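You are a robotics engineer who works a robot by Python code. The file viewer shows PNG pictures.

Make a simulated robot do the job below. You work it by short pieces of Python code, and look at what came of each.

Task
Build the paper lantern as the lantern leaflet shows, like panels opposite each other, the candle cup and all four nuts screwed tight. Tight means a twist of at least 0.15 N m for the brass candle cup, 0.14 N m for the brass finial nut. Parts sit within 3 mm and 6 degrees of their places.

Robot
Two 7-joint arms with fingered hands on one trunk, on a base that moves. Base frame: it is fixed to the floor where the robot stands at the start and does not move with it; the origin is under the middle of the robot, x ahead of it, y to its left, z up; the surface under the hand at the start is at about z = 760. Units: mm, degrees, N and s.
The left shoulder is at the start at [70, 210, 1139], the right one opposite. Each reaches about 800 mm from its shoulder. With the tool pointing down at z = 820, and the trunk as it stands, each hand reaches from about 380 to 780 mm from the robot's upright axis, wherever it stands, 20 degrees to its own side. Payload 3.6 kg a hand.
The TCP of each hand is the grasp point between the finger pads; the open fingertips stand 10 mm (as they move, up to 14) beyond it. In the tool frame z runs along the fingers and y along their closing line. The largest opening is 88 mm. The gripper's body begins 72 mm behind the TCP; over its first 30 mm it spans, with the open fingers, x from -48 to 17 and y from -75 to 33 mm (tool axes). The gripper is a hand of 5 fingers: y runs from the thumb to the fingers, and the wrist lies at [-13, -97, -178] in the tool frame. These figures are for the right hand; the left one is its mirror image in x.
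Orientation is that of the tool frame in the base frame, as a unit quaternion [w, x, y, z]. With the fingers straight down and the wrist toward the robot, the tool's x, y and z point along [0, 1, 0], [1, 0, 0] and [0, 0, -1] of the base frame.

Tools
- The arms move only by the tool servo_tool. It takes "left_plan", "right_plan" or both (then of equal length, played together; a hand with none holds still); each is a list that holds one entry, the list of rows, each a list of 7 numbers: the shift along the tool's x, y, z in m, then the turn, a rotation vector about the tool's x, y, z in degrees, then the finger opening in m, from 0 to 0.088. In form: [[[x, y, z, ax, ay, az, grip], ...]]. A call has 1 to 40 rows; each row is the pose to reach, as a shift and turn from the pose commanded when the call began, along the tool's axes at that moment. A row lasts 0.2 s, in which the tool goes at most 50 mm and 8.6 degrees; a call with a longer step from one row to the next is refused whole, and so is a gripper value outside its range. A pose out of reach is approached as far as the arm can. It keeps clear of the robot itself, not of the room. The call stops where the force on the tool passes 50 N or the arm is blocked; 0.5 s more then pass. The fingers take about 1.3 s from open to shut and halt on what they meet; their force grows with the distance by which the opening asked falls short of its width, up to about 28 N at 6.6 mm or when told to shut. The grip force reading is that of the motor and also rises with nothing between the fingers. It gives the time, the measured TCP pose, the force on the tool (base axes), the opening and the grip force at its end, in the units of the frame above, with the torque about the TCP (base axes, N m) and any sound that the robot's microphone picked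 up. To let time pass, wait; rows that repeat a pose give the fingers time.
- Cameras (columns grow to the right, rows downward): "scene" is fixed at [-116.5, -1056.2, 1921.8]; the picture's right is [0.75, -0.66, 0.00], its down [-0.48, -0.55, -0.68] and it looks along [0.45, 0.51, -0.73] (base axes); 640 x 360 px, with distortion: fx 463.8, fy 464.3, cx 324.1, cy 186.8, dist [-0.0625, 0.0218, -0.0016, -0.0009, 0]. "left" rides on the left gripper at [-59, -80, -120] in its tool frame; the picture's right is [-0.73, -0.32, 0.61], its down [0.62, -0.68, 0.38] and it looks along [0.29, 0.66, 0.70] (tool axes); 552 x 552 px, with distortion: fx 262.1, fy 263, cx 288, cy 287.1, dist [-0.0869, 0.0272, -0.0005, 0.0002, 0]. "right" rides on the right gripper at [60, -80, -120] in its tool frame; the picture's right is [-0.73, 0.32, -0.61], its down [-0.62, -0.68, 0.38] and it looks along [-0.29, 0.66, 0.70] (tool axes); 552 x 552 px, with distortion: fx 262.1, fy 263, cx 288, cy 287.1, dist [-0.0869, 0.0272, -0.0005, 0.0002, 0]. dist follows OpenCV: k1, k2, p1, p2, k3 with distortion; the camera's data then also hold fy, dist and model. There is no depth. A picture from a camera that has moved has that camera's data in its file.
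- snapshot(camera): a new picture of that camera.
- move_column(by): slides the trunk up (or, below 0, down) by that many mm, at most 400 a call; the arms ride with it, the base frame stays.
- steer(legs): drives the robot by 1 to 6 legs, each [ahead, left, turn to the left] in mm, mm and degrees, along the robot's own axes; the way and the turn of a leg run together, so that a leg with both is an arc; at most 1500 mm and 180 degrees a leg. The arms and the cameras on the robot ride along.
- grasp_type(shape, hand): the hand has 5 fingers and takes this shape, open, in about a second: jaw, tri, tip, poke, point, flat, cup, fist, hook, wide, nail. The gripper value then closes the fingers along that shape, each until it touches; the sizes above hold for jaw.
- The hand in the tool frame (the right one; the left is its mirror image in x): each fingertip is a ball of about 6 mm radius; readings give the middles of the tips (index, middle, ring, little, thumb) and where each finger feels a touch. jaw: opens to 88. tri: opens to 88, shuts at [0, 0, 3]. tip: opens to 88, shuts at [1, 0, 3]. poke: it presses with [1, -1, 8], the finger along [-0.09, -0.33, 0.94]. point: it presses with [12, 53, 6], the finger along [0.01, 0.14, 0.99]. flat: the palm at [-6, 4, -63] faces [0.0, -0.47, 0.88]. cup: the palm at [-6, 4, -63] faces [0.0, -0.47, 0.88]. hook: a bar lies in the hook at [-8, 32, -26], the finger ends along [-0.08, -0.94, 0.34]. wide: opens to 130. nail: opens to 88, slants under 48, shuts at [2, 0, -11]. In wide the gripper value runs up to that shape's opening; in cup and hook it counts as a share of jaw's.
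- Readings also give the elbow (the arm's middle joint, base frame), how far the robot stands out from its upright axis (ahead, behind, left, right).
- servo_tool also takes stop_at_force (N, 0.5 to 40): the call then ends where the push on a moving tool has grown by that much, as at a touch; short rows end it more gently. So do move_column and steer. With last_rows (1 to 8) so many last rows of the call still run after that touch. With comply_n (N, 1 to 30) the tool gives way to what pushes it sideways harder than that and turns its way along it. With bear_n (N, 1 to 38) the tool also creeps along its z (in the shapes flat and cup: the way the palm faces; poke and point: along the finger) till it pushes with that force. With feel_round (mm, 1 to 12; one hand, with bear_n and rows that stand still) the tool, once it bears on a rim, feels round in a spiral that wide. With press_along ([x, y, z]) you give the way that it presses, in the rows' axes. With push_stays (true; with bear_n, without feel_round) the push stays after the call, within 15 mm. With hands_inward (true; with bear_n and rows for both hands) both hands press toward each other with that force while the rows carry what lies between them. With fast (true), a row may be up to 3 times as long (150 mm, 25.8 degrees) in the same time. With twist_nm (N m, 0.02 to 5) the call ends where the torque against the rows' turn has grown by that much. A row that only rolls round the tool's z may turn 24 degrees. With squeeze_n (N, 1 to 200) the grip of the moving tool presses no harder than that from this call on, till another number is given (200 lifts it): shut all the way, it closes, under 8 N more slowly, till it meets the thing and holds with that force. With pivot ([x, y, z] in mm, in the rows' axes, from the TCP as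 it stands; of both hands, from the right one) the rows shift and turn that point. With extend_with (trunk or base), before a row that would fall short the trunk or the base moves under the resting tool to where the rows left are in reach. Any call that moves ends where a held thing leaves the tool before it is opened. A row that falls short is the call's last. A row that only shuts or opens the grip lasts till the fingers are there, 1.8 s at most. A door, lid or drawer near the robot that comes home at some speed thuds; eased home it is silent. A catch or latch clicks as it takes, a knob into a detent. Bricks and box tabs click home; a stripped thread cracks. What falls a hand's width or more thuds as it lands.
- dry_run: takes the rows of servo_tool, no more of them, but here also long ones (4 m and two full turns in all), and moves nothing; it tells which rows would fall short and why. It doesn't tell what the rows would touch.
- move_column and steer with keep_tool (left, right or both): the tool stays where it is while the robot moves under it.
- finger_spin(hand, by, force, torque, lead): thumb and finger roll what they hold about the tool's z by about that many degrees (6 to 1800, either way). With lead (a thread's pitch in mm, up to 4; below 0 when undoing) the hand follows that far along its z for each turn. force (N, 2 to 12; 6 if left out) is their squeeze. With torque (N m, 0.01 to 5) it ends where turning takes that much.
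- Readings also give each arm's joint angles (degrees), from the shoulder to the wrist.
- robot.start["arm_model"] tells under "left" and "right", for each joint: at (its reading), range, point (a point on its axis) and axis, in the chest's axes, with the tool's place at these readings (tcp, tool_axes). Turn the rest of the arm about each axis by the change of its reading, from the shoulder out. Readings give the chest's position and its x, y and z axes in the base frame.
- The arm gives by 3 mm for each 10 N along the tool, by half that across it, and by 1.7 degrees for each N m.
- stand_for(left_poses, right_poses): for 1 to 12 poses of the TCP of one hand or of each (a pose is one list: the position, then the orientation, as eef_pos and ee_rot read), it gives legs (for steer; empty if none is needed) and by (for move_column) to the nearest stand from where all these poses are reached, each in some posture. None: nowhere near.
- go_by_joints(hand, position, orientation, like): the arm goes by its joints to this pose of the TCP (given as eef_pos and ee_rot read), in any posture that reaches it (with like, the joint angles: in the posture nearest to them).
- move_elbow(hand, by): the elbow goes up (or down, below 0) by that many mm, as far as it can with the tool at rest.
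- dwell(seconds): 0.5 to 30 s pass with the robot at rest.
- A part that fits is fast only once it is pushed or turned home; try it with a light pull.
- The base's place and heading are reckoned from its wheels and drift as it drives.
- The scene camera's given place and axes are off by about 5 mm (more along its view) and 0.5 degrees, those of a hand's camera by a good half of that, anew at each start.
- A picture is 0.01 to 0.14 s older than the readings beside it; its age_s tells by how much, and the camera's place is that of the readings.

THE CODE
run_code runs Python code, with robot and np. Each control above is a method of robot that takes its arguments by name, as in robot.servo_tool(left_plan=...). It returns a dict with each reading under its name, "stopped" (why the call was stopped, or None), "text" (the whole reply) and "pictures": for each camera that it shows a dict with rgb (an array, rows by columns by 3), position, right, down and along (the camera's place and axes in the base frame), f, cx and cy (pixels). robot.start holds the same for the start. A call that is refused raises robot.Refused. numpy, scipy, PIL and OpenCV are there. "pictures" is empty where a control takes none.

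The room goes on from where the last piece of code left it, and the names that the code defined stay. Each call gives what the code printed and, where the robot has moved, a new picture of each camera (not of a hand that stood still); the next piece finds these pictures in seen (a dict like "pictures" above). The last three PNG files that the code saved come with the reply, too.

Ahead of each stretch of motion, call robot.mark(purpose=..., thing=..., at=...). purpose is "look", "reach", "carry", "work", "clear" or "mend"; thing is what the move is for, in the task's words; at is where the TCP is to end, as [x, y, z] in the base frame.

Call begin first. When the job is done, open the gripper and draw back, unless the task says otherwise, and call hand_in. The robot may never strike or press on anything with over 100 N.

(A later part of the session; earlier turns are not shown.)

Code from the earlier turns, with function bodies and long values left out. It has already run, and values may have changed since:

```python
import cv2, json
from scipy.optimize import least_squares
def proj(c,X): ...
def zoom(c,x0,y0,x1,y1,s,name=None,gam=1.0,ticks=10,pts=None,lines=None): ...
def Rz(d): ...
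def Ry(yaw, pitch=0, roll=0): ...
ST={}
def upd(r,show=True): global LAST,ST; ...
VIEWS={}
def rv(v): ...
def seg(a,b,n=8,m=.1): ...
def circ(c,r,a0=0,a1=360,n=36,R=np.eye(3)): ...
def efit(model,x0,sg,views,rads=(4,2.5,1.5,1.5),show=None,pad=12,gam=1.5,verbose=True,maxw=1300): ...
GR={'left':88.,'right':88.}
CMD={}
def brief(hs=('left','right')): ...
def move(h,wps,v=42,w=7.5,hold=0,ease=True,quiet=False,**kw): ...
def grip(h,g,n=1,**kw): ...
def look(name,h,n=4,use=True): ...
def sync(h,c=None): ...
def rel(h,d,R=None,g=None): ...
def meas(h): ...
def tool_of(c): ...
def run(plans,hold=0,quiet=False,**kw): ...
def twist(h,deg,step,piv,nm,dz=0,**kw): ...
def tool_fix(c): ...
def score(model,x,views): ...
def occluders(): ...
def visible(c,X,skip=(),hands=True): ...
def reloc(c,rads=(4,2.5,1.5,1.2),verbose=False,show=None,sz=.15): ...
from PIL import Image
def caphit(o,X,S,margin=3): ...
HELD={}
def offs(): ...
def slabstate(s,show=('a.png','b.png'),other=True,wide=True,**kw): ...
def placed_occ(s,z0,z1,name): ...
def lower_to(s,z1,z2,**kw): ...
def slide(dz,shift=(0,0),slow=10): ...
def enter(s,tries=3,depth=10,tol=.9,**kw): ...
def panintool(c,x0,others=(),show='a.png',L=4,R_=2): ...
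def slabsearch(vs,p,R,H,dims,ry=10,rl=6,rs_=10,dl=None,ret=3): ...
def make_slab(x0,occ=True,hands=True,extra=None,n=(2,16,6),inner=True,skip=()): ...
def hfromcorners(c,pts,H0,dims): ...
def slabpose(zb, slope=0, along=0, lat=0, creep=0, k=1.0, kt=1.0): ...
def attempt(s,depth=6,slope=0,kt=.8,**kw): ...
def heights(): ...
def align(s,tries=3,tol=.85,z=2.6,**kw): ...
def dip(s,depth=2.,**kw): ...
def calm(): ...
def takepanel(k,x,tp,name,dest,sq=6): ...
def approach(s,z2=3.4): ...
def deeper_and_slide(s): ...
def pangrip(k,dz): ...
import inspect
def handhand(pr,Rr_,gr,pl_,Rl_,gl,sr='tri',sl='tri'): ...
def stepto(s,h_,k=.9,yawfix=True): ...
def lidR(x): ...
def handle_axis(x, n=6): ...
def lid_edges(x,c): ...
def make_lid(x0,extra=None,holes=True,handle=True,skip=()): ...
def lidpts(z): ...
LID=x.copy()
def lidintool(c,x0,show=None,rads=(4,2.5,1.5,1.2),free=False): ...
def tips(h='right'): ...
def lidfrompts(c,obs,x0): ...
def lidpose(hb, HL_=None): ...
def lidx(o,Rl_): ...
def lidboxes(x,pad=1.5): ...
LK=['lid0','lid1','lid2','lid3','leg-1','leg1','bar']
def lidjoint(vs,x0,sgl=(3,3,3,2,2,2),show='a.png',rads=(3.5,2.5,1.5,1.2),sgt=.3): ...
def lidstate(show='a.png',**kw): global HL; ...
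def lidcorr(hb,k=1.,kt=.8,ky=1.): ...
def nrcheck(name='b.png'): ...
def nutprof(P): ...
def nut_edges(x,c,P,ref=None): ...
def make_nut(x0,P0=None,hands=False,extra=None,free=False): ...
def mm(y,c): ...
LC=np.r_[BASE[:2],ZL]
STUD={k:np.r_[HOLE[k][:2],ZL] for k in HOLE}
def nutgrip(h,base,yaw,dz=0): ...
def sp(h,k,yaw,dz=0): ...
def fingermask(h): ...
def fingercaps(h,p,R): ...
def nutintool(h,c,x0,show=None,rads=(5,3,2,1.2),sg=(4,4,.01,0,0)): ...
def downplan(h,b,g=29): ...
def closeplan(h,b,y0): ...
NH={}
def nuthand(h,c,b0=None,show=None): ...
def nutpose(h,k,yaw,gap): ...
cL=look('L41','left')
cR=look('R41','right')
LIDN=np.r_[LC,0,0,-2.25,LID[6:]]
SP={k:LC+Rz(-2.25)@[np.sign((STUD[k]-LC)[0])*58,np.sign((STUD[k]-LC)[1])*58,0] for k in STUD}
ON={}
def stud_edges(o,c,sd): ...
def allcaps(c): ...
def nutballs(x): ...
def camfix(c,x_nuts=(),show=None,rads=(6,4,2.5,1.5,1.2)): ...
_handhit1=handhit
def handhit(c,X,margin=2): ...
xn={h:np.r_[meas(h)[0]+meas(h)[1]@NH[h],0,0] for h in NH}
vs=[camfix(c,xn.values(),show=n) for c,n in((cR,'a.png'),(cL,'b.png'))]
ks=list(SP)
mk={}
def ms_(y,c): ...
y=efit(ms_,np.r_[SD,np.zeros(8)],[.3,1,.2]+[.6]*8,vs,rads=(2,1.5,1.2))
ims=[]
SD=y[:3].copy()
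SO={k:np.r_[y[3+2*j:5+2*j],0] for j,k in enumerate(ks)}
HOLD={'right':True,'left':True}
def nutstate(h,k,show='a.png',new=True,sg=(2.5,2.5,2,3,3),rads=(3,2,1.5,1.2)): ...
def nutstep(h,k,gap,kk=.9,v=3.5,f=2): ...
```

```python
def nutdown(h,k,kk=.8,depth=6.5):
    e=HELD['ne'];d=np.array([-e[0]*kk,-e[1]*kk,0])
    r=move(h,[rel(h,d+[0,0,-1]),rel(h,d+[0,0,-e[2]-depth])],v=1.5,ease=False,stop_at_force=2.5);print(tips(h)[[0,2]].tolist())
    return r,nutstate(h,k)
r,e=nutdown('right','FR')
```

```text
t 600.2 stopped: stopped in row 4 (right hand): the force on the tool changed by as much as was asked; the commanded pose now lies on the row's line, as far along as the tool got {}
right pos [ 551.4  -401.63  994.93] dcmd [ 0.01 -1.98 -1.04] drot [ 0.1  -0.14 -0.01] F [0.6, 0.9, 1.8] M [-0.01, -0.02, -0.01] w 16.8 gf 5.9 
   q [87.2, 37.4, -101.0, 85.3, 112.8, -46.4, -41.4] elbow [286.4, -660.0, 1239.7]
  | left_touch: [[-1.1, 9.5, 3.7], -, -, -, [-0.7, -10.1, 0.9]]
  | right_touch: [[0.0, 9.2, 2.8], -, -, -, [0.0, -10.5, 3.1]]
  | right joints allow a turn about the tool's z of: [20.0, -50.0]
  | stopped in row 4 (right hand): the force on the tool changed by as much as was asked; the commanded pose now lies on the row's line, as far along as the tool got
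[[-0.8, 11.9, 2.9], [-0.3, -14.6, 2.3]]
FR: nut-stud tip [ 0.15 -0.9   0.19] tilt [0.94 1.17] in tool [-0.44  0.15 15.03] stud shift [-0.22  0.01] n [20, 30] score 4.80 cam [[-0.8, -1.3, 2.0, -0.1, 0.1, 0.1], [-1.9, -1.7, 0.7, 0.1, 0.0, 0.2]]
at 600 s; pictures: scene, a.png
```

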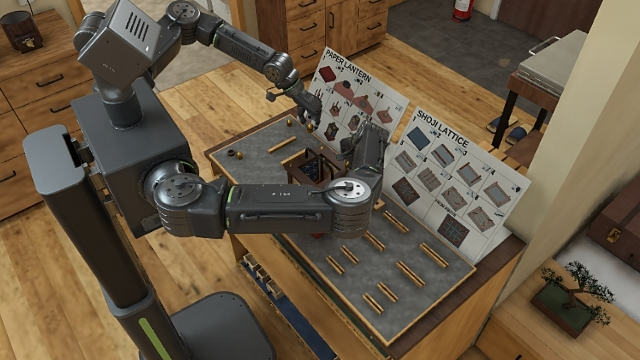

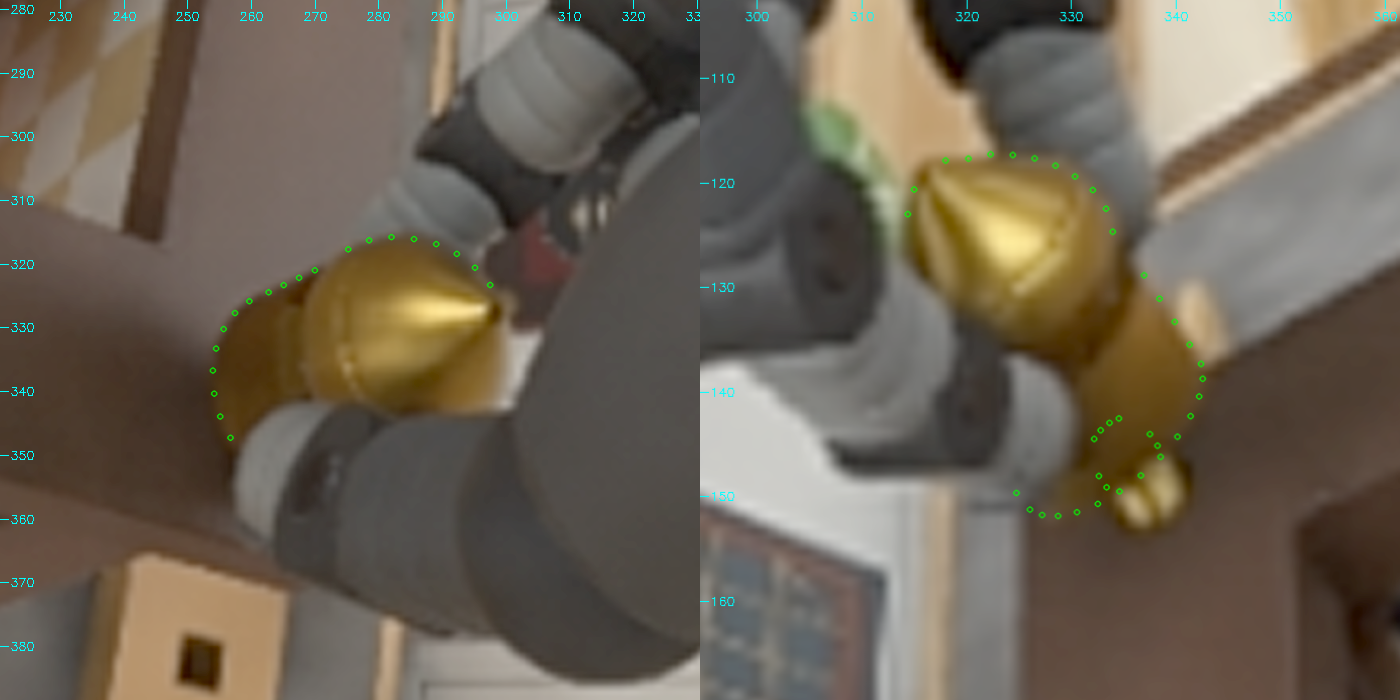

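```python
def caphit2(o,X,S,margin=0):
    d=X-o;L=np.linalg.norm(d,axis=1);d=d/L[:,None];v=S[:,:3]-o;t=d@v.T;q=(S[:,3]+margin)**2-((v*v).sum(1)-t*t)
    return ((q>0)&(t>0)&(t-np.sqrt(np.maximum(q,0))<L[:,None])).any(1)
src=inspect.getsource(nutstate).replace("mk[id(c)]=~caphit(c['position'],E[:,:3],np.vstack([allcaps(c),nutballs(x)]),.3)","mk[id(c)]=~caphit2(c['position'],E[:,:3],np.vstack([allcaps(c),nutballs(x),np.c_[circ(x[:3]+[0,0,2],7.5,n=10)[:,:3],np.full(10,3.)]]),.3)")
exec(src)
HELD['ne']=np.array([0.,-.95,.2])
r=move('right',[rel('right',[0,0,.6]),rel('right',[0,.7,.8])],v=1,ease=False,quiet=True);print(meas('right')[0],meas('right')[0]-CMD['right'][0])
e=nutstate('right','FR')
```

```text
[ 550.9  -400.33  995.93] [-0.49 -1.38 -0.84]
FR: nut-stud tip [ 0.04 -0.57  0.84] tilt [0.62 0.81] in tool [-0.49  0.2  15.56] stud shift [0. 0.] n [20, 29] score 4.85 cam [[-0.3, -1.7, 2.1, -0.0, 0.2, -0.0], [-1.8, -1.8, 0.7, 0.1, -0.0, 0.1]]
at 601 s; pictures: scene, a.png
```

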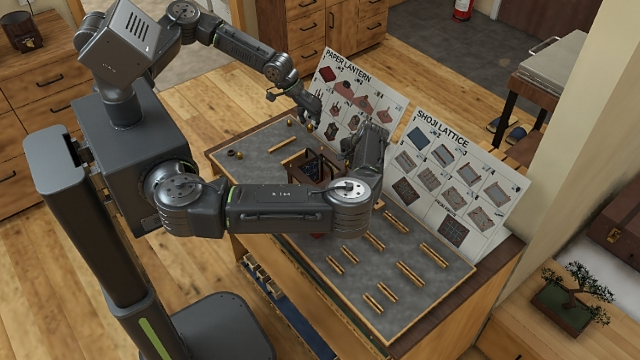

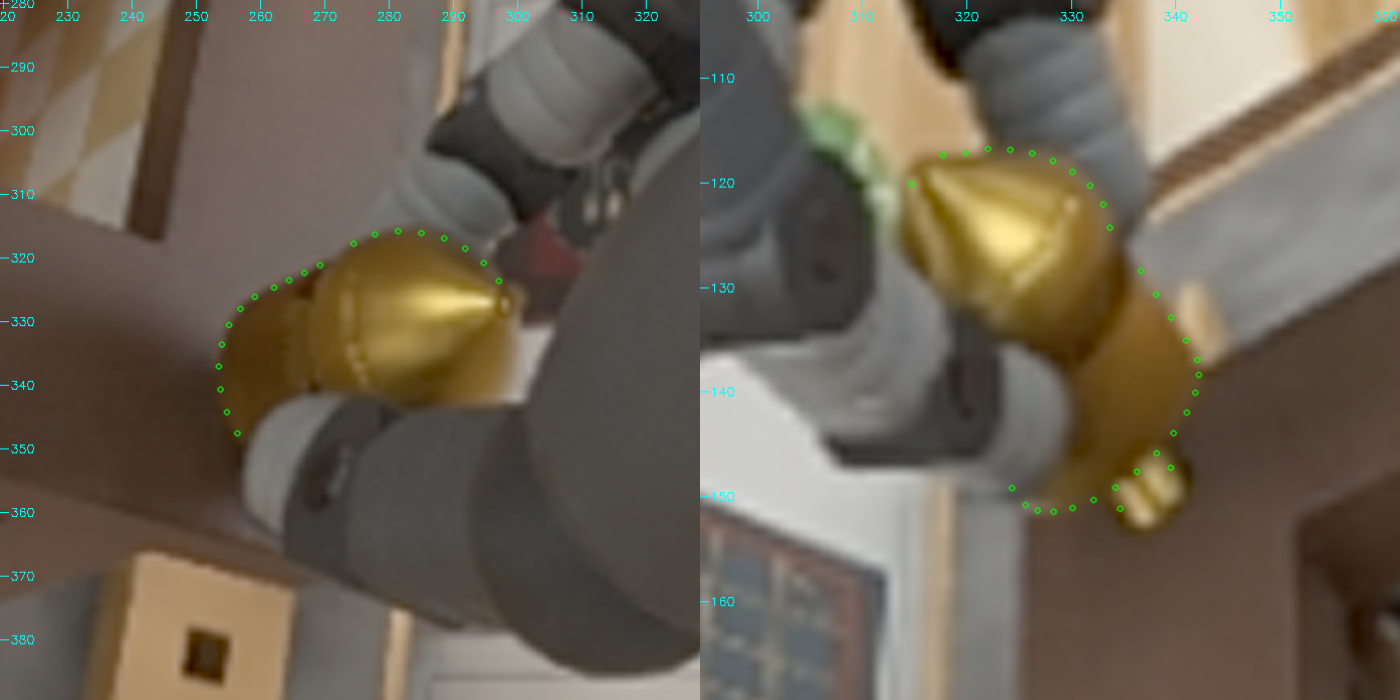

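```python
r=move('right',[rel('right',[0,.9,-.2]),rel('right',[0,.9,-7])],v=1.2,ease=False,stop_at_force=2.5);print(tips('right')[[0,2]].tolist())
e=nutstate('right','FR')
```

```text
t 603.2 stopped: stopped in row 7 (right hand): the force on the tool changed by as much as was asked; the commanded pose now lies on the row's line, as far along as the tool got {}
right pos [ 551.3  -398.93  991.23] dcmd [-0.09 -0.88  0.  ] drot [ 0.1  -0.14 -0.01] F [-0.4, -0.1, 1.1] M [-0.02, 0.01, 0.0] w 16.9 gf 5.8 
   q [86.7, 37.1, -100.8, 85.0, 112.4, -46.1, -41.3] elbow [287.0, -657.1, 1237.6]
  | left_touch: [[0.0, 10.0, 2.5], -, -, -, [-0.7, -9.9, 0.4]]
  | right_touch: [[0.1, 8.8, 3.0], -, -, -, [-0.5, -10.6, 3.3]]
  | right joints allow a turn about the tool's z of: [20.0, -50.0]
  | stopped in row 7 (right hand): the force on the tool changed by as much as was asked; the commanded pose now lies on the row's line, as far along as the tool got
[[-0.8, 11.9, 2.9], [0.4, -14.1, 2.3]]
FR: nut-stud tip [ 0.16  0.17 -3.63] tilt [-0.91  0.15] in tool [-0.79 -0.03 15.06] stud shift [0. 0.] n [19, 29] score 4.43 cam [[-1.7, -1.3, 2.1, -0.1, -0.0, 0.3], [-1.7, -1.6, 0.7, 0.1, 0.0, 0.3]]
at 603 s; pictures: scene, right, a.png
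```

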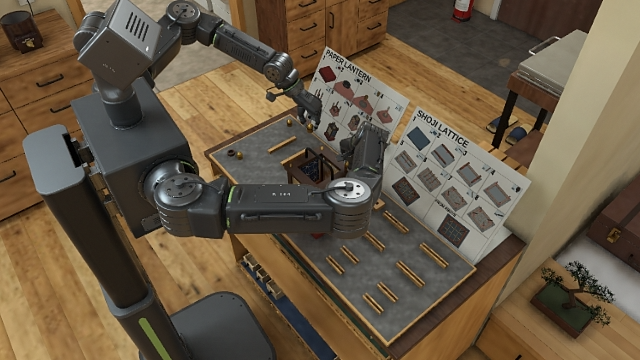

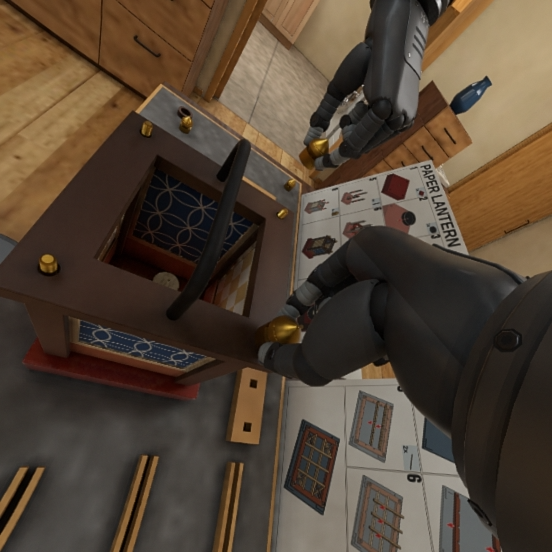

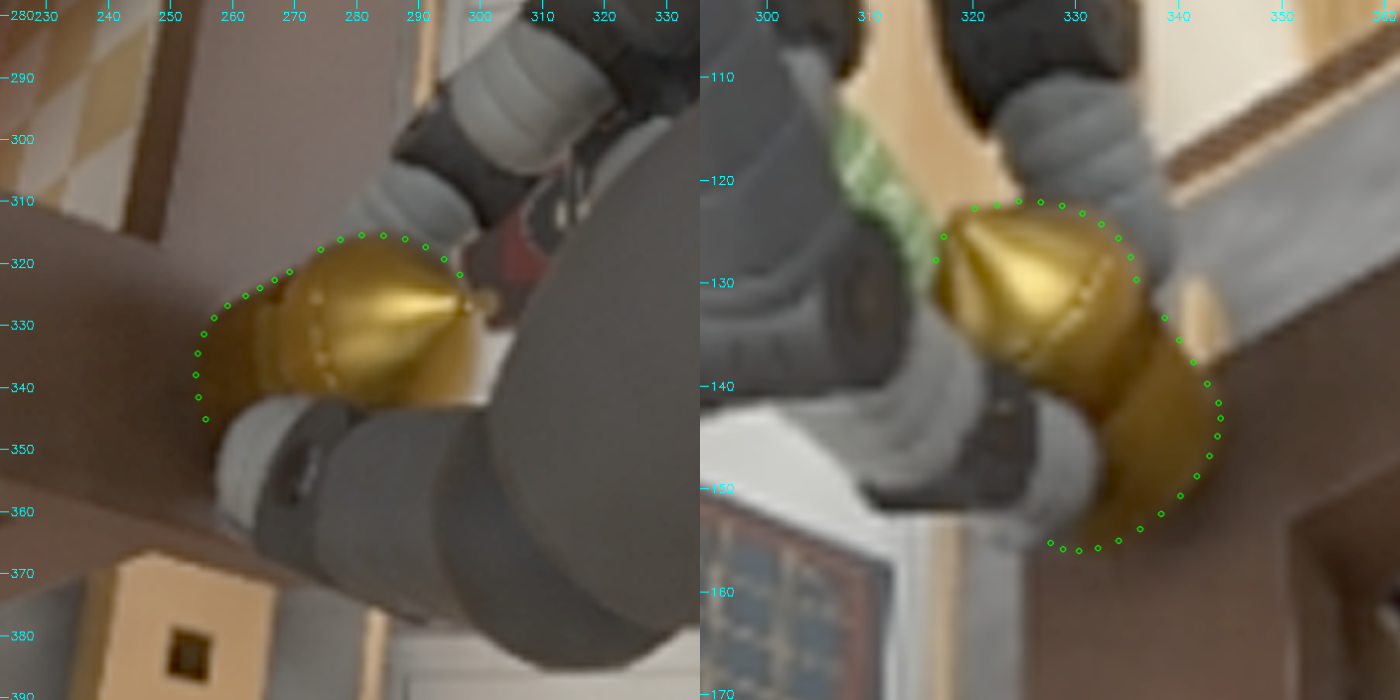

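```python
def spin(h,by,**kw):
    z0=meas(h)[0][2];r=upd(robot.finger_spin(hand=h,by=by,lead=1.0,**kw),False)
    print([l for l in r['text'].split('\n') if any(w in l for w in('roll','stroke','stopp','sound','heard','turn'))and 'joints allow' not in l])
    m,R=meas(h);CMD[h]=(CMD[h][0]+[0,0,m[2]-z0],CMD[h][1]);GR[h]=ST[h+'_width'];brief([h]);print(tips(h)[[0,2]].tolist());return r
robot.mark(purpose='work',thing='brass finial nut',at=list(map(float,meas('right')[0]-[0,0,4.5])))
r=spin('right',720,force=6)
e=nutstate('right','FR')
```

```text
['fingers rolled: 722.0', 'strokes: 18']
t 639.2 stopped: None {}
right pos [ 550.3  -399.13  989.13] dcmd [-1.09 -1.09  0.  ] drot [ 0.1  -0.14 -0.01] F [0.4, -0.2, 0.1] M [0.0, 0.03, 0.01] w 23.9 gf 0.0 
   q [86.4, 37.2, -100.8, 84.9, 112.3, -46.0, -41.5] elbow [285.5, -656.5, 1233.5]
  | left_touch: [[-1.0, 9.6, 3.1], -, -, -, [0.4, -10.0, 1.1]]
  | fingers rolled: 722.0
  | strokes: 18
[[5.8, 16.4, 2.6], [-6.1, -17.8, 2.2]]
FR: nut-stud tip [ 0.13  0.68 -6.54] tilt [ 0.1  -0.72] in tool [-0.13  0.38 15.87] stud shift [0. 0.] n [20, 28] score 4.16 cam [[-0.6, -1.9, 3.3, -0.1, 0.2, 0.0], [-2.1, -1.8, 0.6, 0.1, 0.0, 0.0]]
at 639 s; pictures: scene, right, a.png
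```

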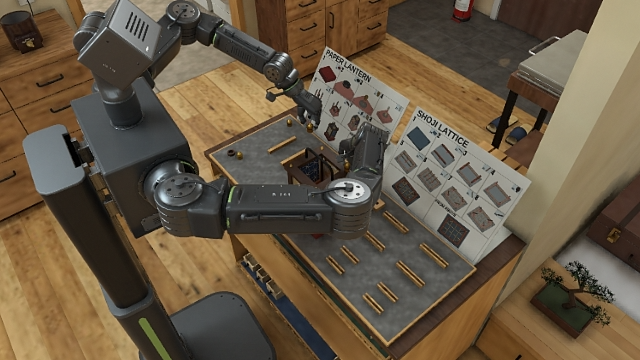

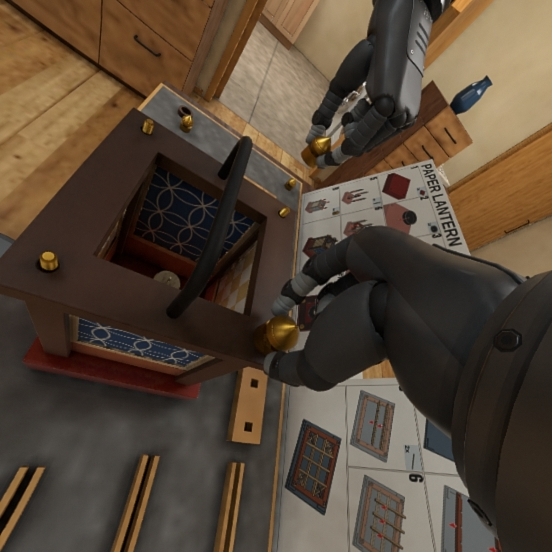

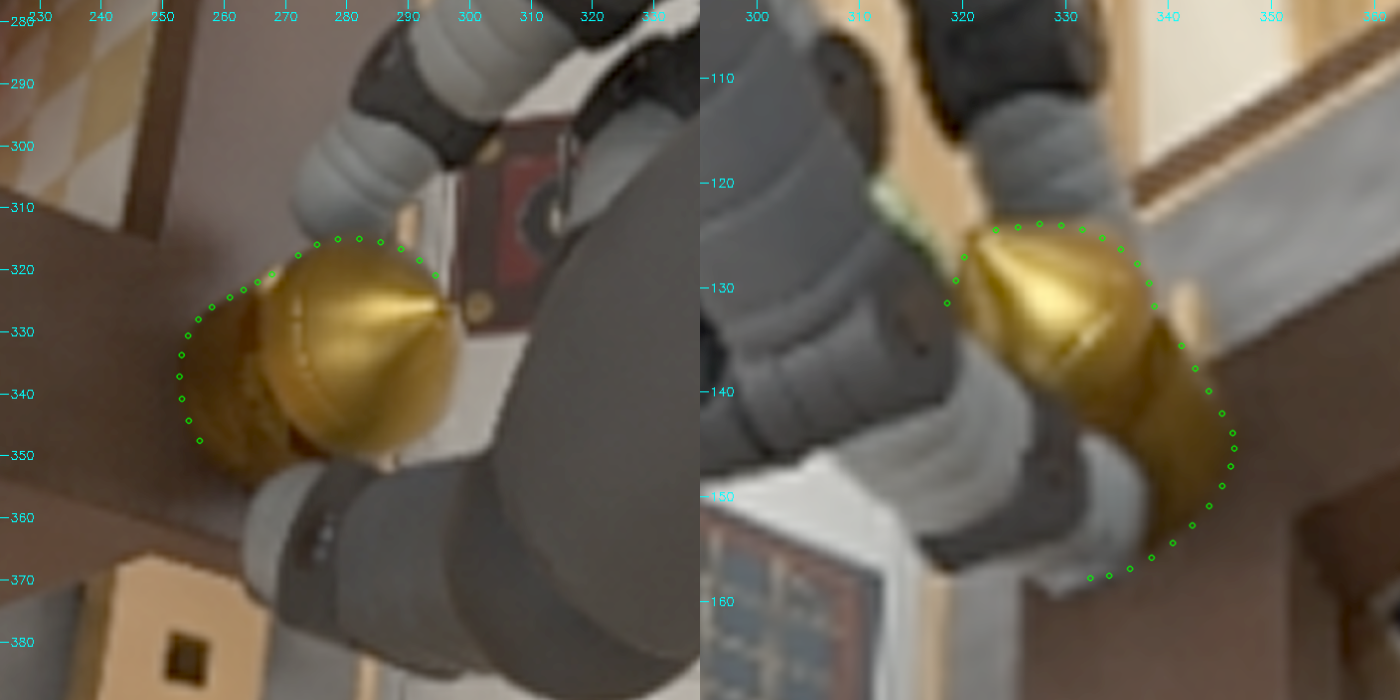

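```python
r=spin('right',720,force=6);print(r['stopped'])
e=nutstate('right','FR')
```

```text
['fingers rolled: 627.0', 'strokes: 17']
t 706.8 stopped: None {}
right pos [ 550.6  -398.23  987.63] dcmd [-0.8  -0.18  0.  ] drot [0.42 0.38 0.69] F [-0.7, -0.7, -0.1] M [0.01, 0.02, -0.01] w 22.0 gf 0.2 
   q [71.3, 36.9, -77.9, 84.5, 97.7, -58.5, -38.7] elbow [277.0, -655.7, 1177.2]
  | left_mean force: [0.22, 0.05, -0.48]
  | left_touch: [[-1.1, 9.9, 1.8], -, -, -, [-0.3, -9.8, 0.5]]
  | right_mean force: [0.01, -0.06, 0.14]
  | fingers rolled: 627.0
  | strokes: 17
[[0.0, 17.6, 2.9], [-1.7, -17.6, 3.2]]
None
FR: nut-stud tip [-0.42  0.01 -7.66] tilt [ 0.95 -2.15] in tool [-2.42 -0.66 15.51] stud shift [0. 0.] n [17, 27] score 4.08 cam [[0.1, -0.5, 2.9, -0.0, 0.1, -0.4], [-0.8, -0.8, 0.7, 0.2, 0.1, -0.4]]
at 707 s; pictures: scene, a.png
```

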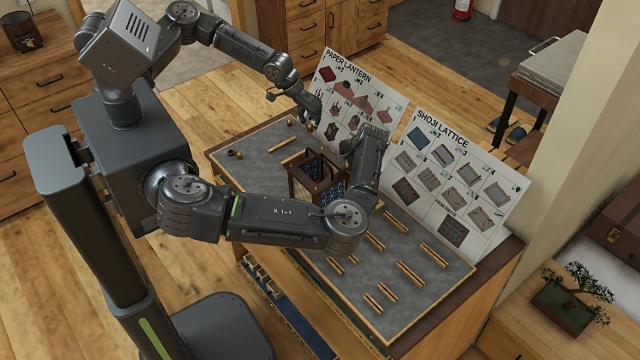

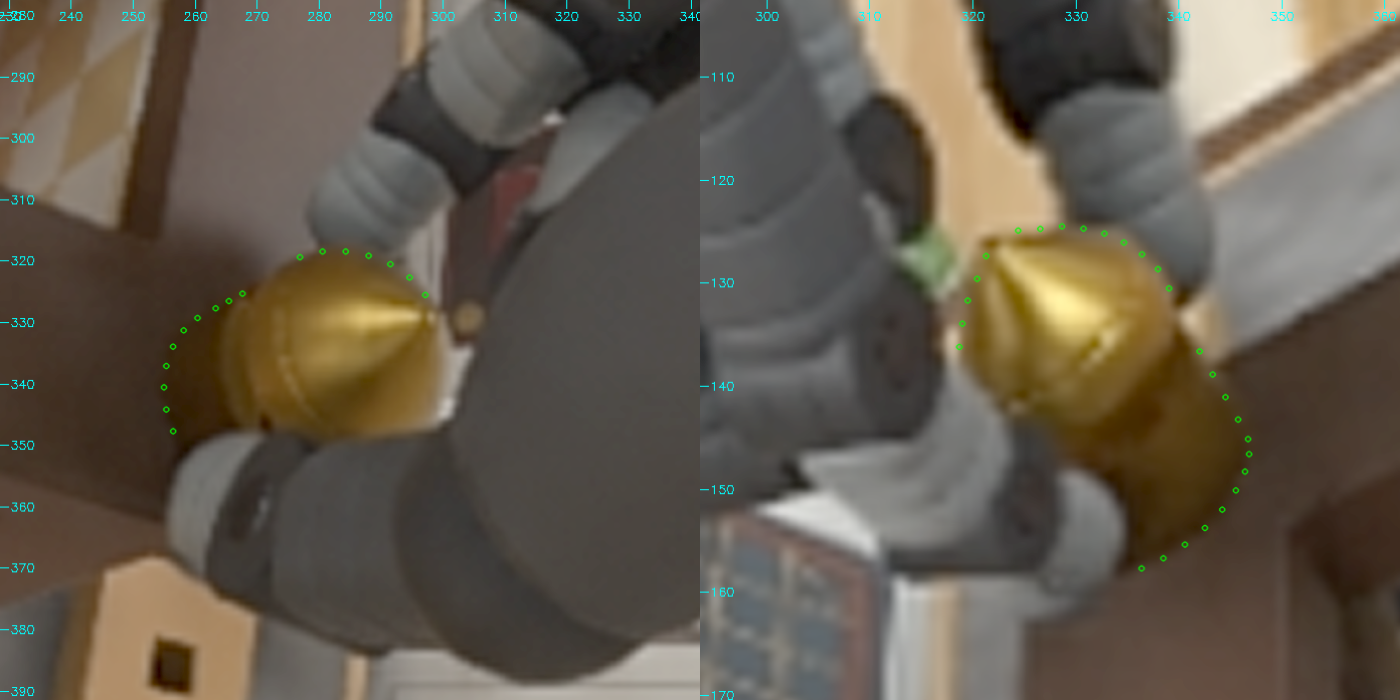

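```python
print(r['text']);print({k:v for k,v in r.items() if k not in('text','pictures')})
cL=HELD['raw'][1]
c=reloc(cL,verbose=True);c0=reloc(VIEWS['L41'],verbose=True)
Image.fromarray(np.hstack([zoom(VIEWS['L41'],290,30,552,350,3,None,1.5,20),zoom(cL,290,30,552,350,3,None,1.5,20)])).save('a.png')
```

```text
time_s: 706.8
left_eef_pos: [566.3, -217.2, 1007.6]
left_ee_rot: [-0.002, 0.971, 0.239, 0.003]
left_wrist_force: [0.6, 0.6, -0.2]
left_mean force: [0.22, 0.05, -0.48]
left_moment: [-0.01, -0.01, -0.01]
left_width: 12.8
left_gripper_force: 3.1
left_shape: tip
left_fingertips: [[0.7, 13.8, 4.4], [6.7, -3.4, -45.8], [21.4, -4.2, -51.8], [30.5, -5.9, -55.7], [-2.2, -15.1, 3.1]]
left_touch: [[-1.1, 9.9, 1.8], -, -, -, [-0.3, -9.8, 0.5]]
left_joint angles: [100.1, 41.6, -116.4, 99.2, 93.2, -32.7, 1.3]
left_elbow: [379.0, 105.8, 1290.9]
right_eef_pos: [548.0, -400.0, 987.8]
right_ee_rot: [-0.004, 0.169, 0.986, 0.003]
right_wrist_force: [-0.7, -0.7, -0.1]
right_mean force: [0.01, -0.06, 0.14]
right_moment: [0.01, 0.02, -0.01]
right_width: 22.0
right_gripper_force: 0.2
right_shape: tip
right_fingertips: [[0.0, 17.6, 2.9], [-6.6, -3.0, -39.5], [-21.3, -5.9, -47.0], [-31.1, -7.3, -52.1], [-1.7, -17.6, 3.2]]
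right_joint angles: [71.3, 36.9, -77.9, 84.5, 97.7, -58.5, -38.7]
right_elbow: [277.0, -655.7, 1177.2]
trunk travel left (down, up): [-794.0, 146.0]
robot x, y, heading: [11.4, -241.7, -7.8]
stands out: [608.0, 267.0, 470.0, 444.0]
chest position: [15.3, -244.3, 1256.3]
chest axes: [[0.9906, -0.1366, -0.0034], [0.1366, 0.9906, -0.0001], [0.0034, -0.0004, 1.0]]
fingers rolled: 627.0
strokes: 17
{'stopped': None, 'time_s': 706.8, 'left_eef_pos': [566.3, -217.2, 1007.6], 'left_ee_rot': [-0.002, 0.971, 0.239, 0.003], 'left_wrist_force': [0.6, 0.6, -0.2], 'left_mean force': [0.22, 0.05, -0.48], 'left_moment': [-0.01, -0.01, -0.01], 'left_width': 12.8, 'left_gripper_force': 3.1, 'left_shape': 'tip', 'left_fingertips': [[0.7, 13.8, 4.4], [6.7, -3.4, -45.8], [21.4, -4.2, -51.8], [30.5, -5.9, -55.7], [-2.2, -15.1, 3.1]], 'left_touch': [[-1.1, 9.9, 1.8], None, None, None, [-0.3, -9.8, 0.5]], 'left_joint angles': [100.1, 41.6, -116.4, 99.2, 93.2, -32.7, 1.3], 'left_elbow': [379.0, 105.8, 1290.9], 'right_eef_pos': [548.0, -400.0, 987.8], 'right_ee_rot': [-0.004, 0.169, 0.986, 0.003], 'right_wrist_force': [-0.7, -0.7, -0.1], 'right_mean force': [0.01, -0.06, 0.14], 'right_moment': [0.01, 0.02, -0.01], 'right_width': 22.0, 'right_gripper_force': 0.2, 'right_shape': 'tip', 'right_fingertips': [[0.0, 17.6, 2.9], [-6.6, -3.0, -39.5], [-21.3, -5.9, -47.0], [-31.1, -7.3, -52.1], [-1.7, -17.6, 3.2]], 'right_joint angles': [71.3, 36.9, -77.9, 84.5, 97.7, -58.5, -38.7], 'right_elbow': [277.0, -655.7, 1177.2], 'trunk travel left (down, up)': [-794.0, 146.0], 'robot x, y, heading': [11.4, -241.7, -7.8], 'stands out': [608.0, 267.0, 470.0, 444.0], 'chest position': [15.3, -244.3, 1256.3], 'chest axes': [[0.9906, -0.1366, -0.0034], [0.1366, 0.9906, -0.0001], [0.0034, -0.0004, 1.0]], 'fingers rolled':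 627.0, 'strokes': 17}
fit [ 495.43 -340.09  808.73   -2.1 ] sd [0.09 0.09 0.14 0.1 ] med res 0.21 n 81 / 87
fit [ 495.09 -339.92  808.74   -2.2 ] sd [0.09 0.08 0.15 0.08] med res 0.18 n 81 / 87
at 707 s; pictures: a.png
```

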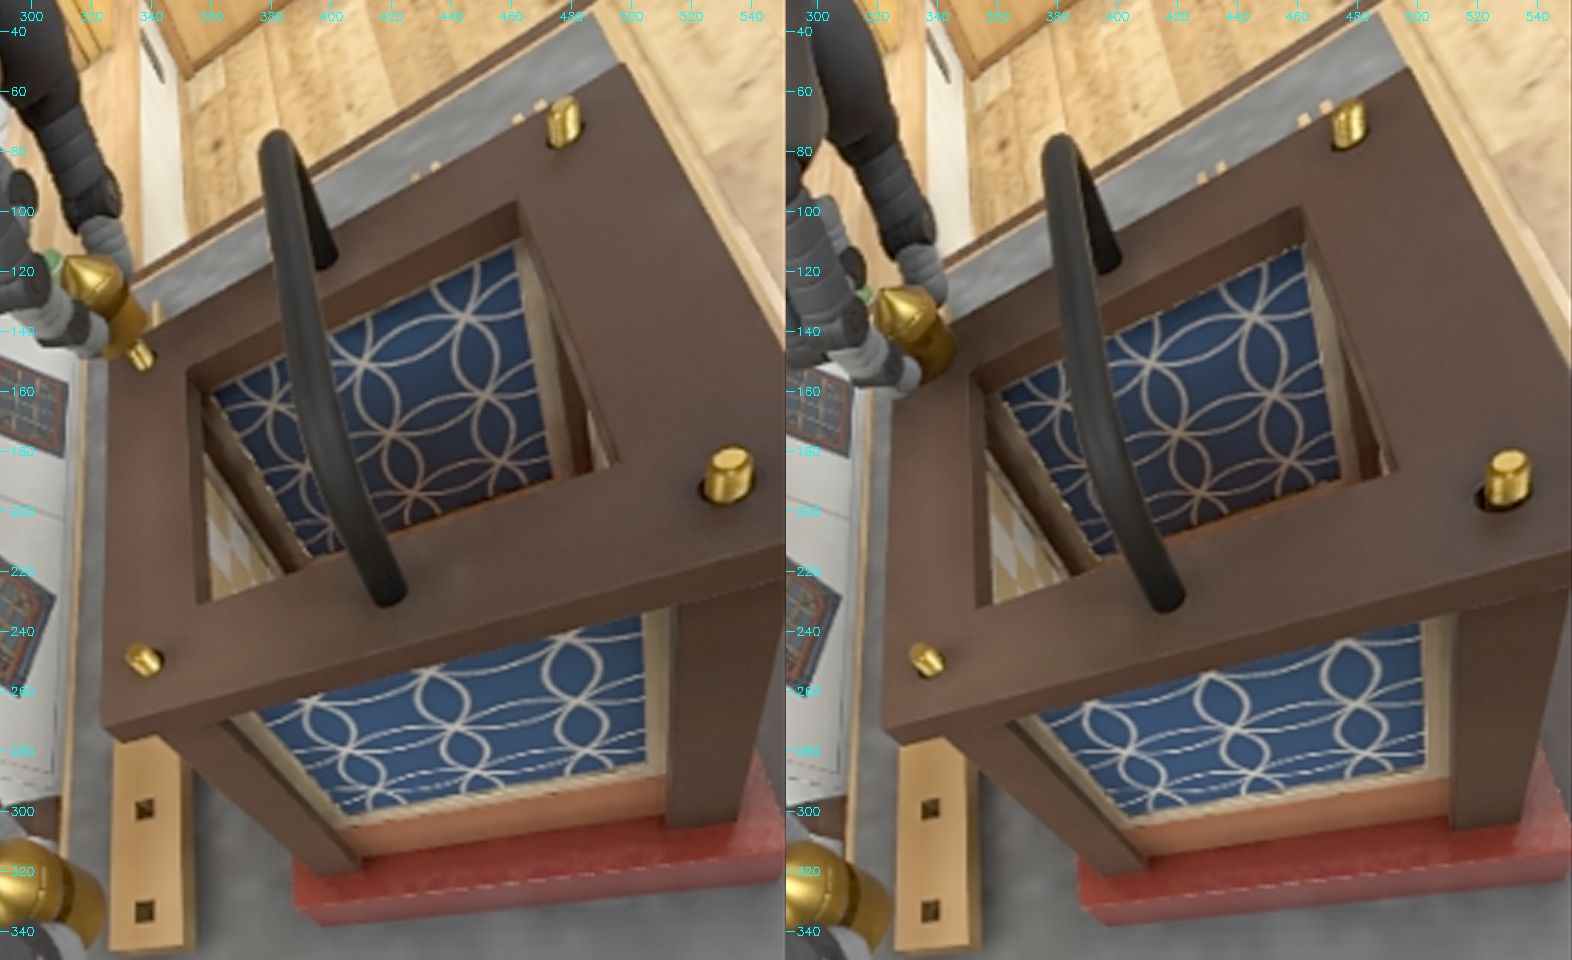

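```python
ON['FR']=True;HOLD['right']=False
print(nuthand('left',cL,NH['left'])[1])
sync('right') if False else None
upd(robot.grasp_type(shape='tri',hand='right'),False);GR['right']=88
b=NH['right'];d=CMD['right'][1]@np.array([b[0]*.85,(b[1]-.3)*.85,.3])
r=run({'right':[rel('right',d*.5,g=50),rel('right',d,g=27)]})
print(np.array(ST['right_fingertips']).tolist())
cR=look('tmpr','right',use=False);p,R=tool_of(cR);x0=np.r_[p+R@[0,0,15],0,0]
x,b=nutintool('right',cR,x0,'a.png',sg=(3,3,.3,0,0),rads=(4,3,2,1.2))
```

```text
left nut [ 564.63 -213.19  992.8     5.36    0.97] base in tool [-2.14 -3.2  14.04] score 5.11 21
tips [[0.7, 13.8, 4.4], [-2.2, -15.1, 3.1]] mid [-0.75 -0.65  3.75]
[-2.14 -3.2  14.04]
t 709.0 stopped: None {}
right pos [ 551.   -399.73  988.43] dcmd [-2.05 -0.22  1.1 ] drot [0.56 0.48 0.69] F [-0.4, -0.3, -0.1] M [0.01, 0.0, 0.0] w 36.8 gf 0.1 
   q [71.3, 36.6, -77.7, 83.8, 98.0, -58.8, -39.2] elbow [282.1, -652.1, 1179.4]
  | left_touch: [[-0.4, 10.5, 2.1], -, -, -, [0.6, -10.5, 0.4]]
  | right joints allow a turn about the tool's z of: [170.0, -40.0]
[[6.4, 23.2, 3.2], [-7.0, 24.9, 2.5], [-21.5, -5.9, -47.2], [-29.3, -7.3, -52.6], [-1.3, -22.5, 2.1]]
right nut [ 550.85 -398.45  973.16    0.      0.  ] base in tool [ 1.09 -1.11 14.9 ] score 3.74 21
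at 709 s; pictures: scene, right, a.png
```

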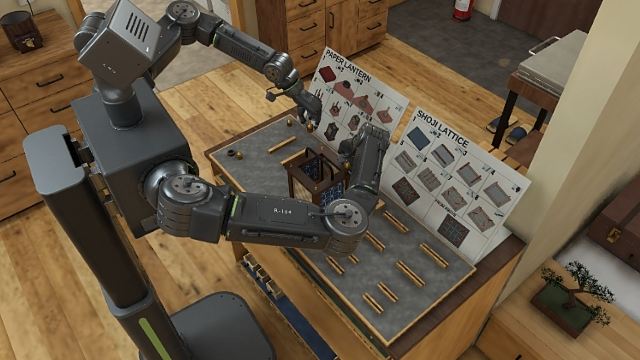

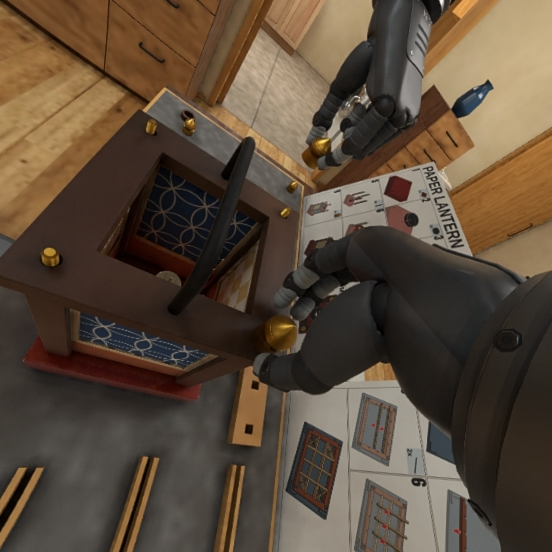

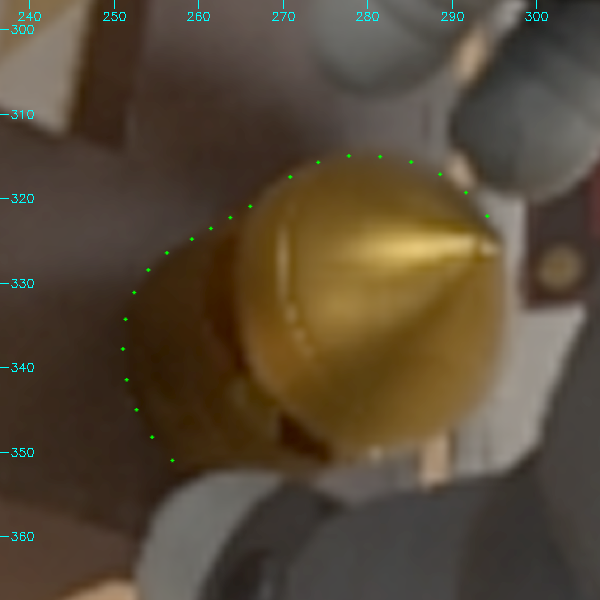

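```python
def axis_from_touch(h):
    T=[t for t in ST[h+'_touch'] if t is not None];T=np.array(T,float)
    if len(T)<3: return None
    s=least_squares(lambda c:np.linalg.norm(T[:,:2]-c,axis=1)-10,[0,0]);return s.x
def firm(h):
    r=grip(h,0,squeeze_n=8)
    if ST[h+'_gripper_force']<4: r=grip(h,0)
    F=np.array(ST[h+'_wrist_force']);print('axis',axis_from_touch(h),F)
    if np.linalg.norm(F[:2])>3: print('side force');return False
    r=grip(h,0,n=2,squeeze_n=20);print('axis',axis_from_touch(h),ST.get(h+'_mean force'),ST[h+'_moment']);return np.linalg.norm(ST[h+'_wrist_force'][:2])<4
ok=firm('right')
if ok:
    a=axis_from_touch('right');a=np.zeros(2) if a is None else a
    r=twist('right',24,1.5,[a[0],a[1],0],0.19)
```

```text
t 710.5 stopped: None {}
right pos [ 551.1  -399.73  988.13] dcmd [-1.95 -0.22  0.8 ] drot [0.54 0.37 0.69] F [0.2, 0.5, -0.6] M [0.01, -0.04, 0.01] w 15.1 gf 5.9 
   q [71.3, 36.6, -77.7, 83.8, 98.0, -58.7, -39.2] elbow [282.1, -652.1, 1179.4]
  | left_mean force: [-0.18, 0.17, -0.58]
  | left_touch: [[-0.4, 9.4, 2.4], -, -, -, [0.0, -10.1, 1.2]]
  | right_mean force: [0.18, 0.25, 0.19]
  | right_touch: [[5.7, 6.6, 2.9], [-5.7, 7.0, 3.8], -, -, [1.6, -11.9, 0.4]]
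  | right joints allow a turn about the tool's z of: [170.0, -40.0]
axis [-0.18 -1.68] [ 0.2  0.5 -0.6]
t 711.6 stopped: None {}
right pos [ 551.3  -399.73  988.43] dcmd [-1.75 -0.22  1.1 ] drot [0.65 0.35 0.69] F [2.1, 0.4, -0.2] M [0.09, -0.06, 0.0] w 9.9 gf 19.1 
   q [71.2, 36.7, -77.6, 83.8, 98.1, -58.7, -39.3] elbow [282.1, -652.1, 1179.4]
  | left_mean force: [-0.13, -0.4, -0.5]
  | left_touch: [[-0.6, 10.4, 2.3], -, -, -, [-0.3, -9.5, 0.5]]
  | right_mean force: [0.26, -0.02, 0.1]
  | right_touch: [[6.6, 7.3, 3.4], [-4.2, 6.2, 6.1], -, -, [0.8, -11.3, 0.9]]
  | right joints allow a turn about the tool's z of: [170.0, -40.0]
axis [ 2.09 -1.51] [0.26, -0.02, 0.1] [0.09, -0.06, 0.0]
t 717.5 stopped: stopped in row 16 (right hand): the torque grew by the amount asked; the commanded pose is now the measured one {}
right pos [ 553.21 -402.03  989.43] dcmd [ 0.08 -1.51  2.1 ] drot [1.39 0.07 0.08] F [1.2, -3.1, 1.6] M [0.26, -0.09, 0.18] w 6.6 gf 20.2 
   q [71.4, 41.3, -80.2, 94.9, 78.9, -50.5, -3.4] elbow [263.1, -672.8, 1183.4]
  | left_touch: [[-1.2, 10.3, 2.8], -, -, -, [0.0, -10.2, 1.1]]
  | right_touch: [[8.8, 10.0, 7.9], [-6.0, 4.5, 8.1], -, -, [3.0, -7.7, 1.1]]
  | right joints allow a turn about the tool's z of: [140.0, -70.0]
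  | stopped in row 16 (right hand): the torque grew by the amount asked; the commanded pose is now the measured one
turned 22.4
at 718 s; pictures: scene, right
```

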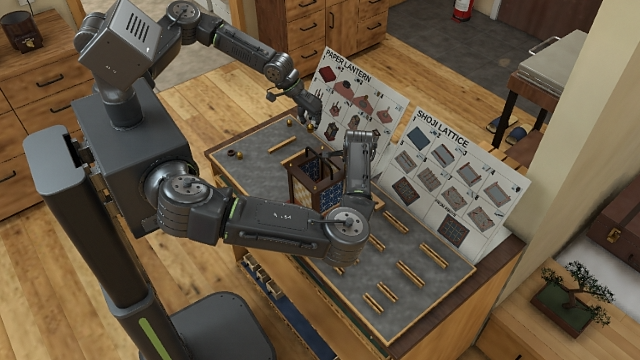

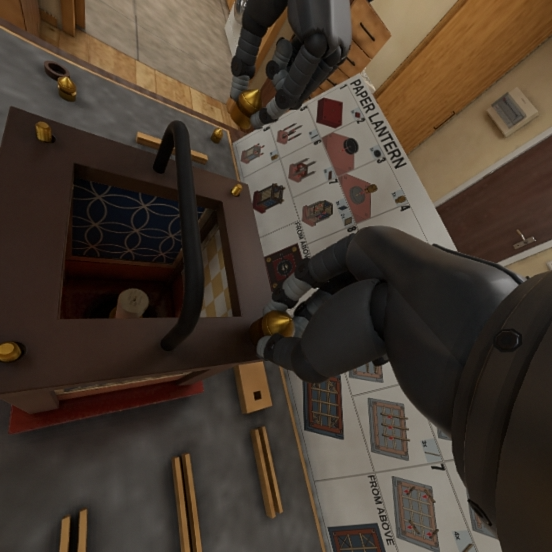

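```python
cL=look('tmpl','left',use=False);print(np.array(ST['right_fingertips']).tolist())
c=camfix(cL,[np.r_[meas('left')[0]+meas('left')[1]@NH['left'],0,0]]);print(c['dfix']);c2=reloc(cL,verbose=True)
Image.fromarray(np.hstack([zoom(cL,290,30,552,350,3,None,1.5,20),zoom(cL,295,95,375,175,12,None,1.7,10)])).save('a.png')
```

```text
[[9.5, 8.8, 2.8], [-8.6, 7.0, 2.8], [-21.4, -3.3, -55.2], [-31.7, -3.9, -59.2], [2.8, -12.2, 1.9]]
[ 0.96  0.11  2.14 -0.06  0.27 -1.19]
fit [ 496.62 -341.4   808.8    -2.19] sd [0.14 0.1  0.15 0.11] med res 0.36 n 82 / 88
at 718 s; pictures: a.png
```

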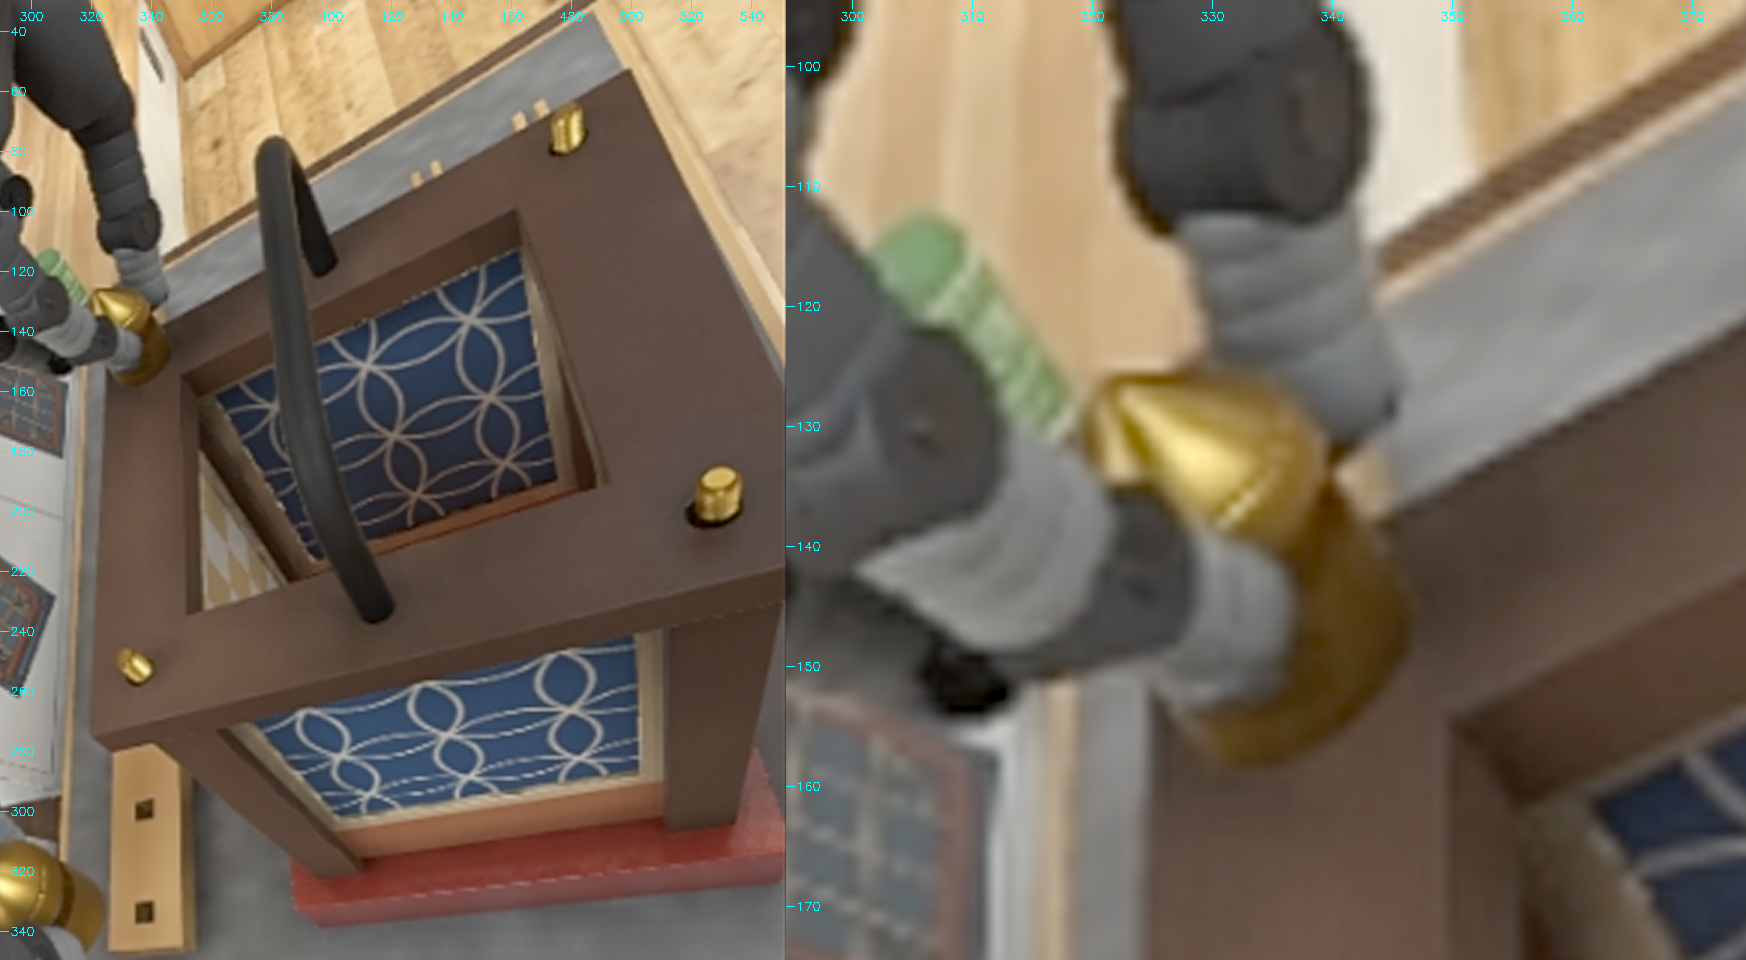

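```python
pO,RO=np.array([572,-458,1005.]),Ry(76)
robot.mark(purpose='clear',thing='brass finial nut',at=list(map(float,pO)))
r=grip('right',32,squeeze_n=200)
p0,R0c=CMD['right']
r=move('right',[(p0+[0,0,32],R0c),(pO+[-4,14,14],Ry(68)),(pO,RO)],v=16,w=6)
cL=look('L42','left');cR=look('R42','right')
xl=np.r_[meas('left')[0]+meas('left')[1]@NH['left'],0,0]
for c,n in((cL,'a.png'),(cR,'b.png')):
    c1=camfix(c,[xl],show=n);print(c1['dfix']);c2=reloc(c,verbose=True)
```

```text
t 719.2 stopped: None {}
right pos [ 552.   -400.63  989.33] dcmd [-1.13 -0.11  2.  ] drot [ 1.13  0.05 -0.26] F [0.8, 0.6, 0.4] M [0.02, -0.02, -0.01] w 34.2 gf 0.1 
   q [71.6, 41.1, -80.4, 95.1, 78.3, -50.8, -2.6] elbow [265.4, -672.6, 1183.8]
  | left_mean force: [0.32, 0.0, -0.61]
  | left_touch: [[-1.1, 9.5, 1.8], -, -, -, [-0.3, -10.1, 0.8]]
  | right_mean force: [0.65, -1.03, 0.57]
  | right joints allow a turn about the tool's z of: [140.0, -70.0]
t 721.6 stopped: None {}
right pos [ 570.85 -460.18 1004.93] dcmd [-1.15 -2.18 -0.07] drot [ 1.2   0.31 -0.11] F [0.0, -0.5, 0.4] M [-0.01, 0.04, 0.0] w 34.2 gf 0.0 
   q [71.4, 37.4, -71.6, 72.7, 105.1, -69.0, -56.2] elbow [276.7, -657.1, 1181.0]
  | left_touch: [[-0.8, 9.7, 2.4], -, -, -, [0.3, -10.0, 1.3]]
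  | right joints allow a turn about the tool's z of: [170.0, -20.0]
[-0.65 -0.38  2.81  0.03  0.11 -0.29]
fit [ 495.51 -340.57  808.79   -2.19] sd [0.11 0.09 0.15 0.09] med res 0.34 n 83 / 87
[-0.49 -0.23  2.32  0.05  0.03 -0.3 ]
fit [ 495.37 -337.96  808.75   -2.2 ] sd [0.11 0.09 0.14 0.1 ] med res 0.16 n 74 / 81
at 722 s; pictures: scene, right, a.png, b.png
```

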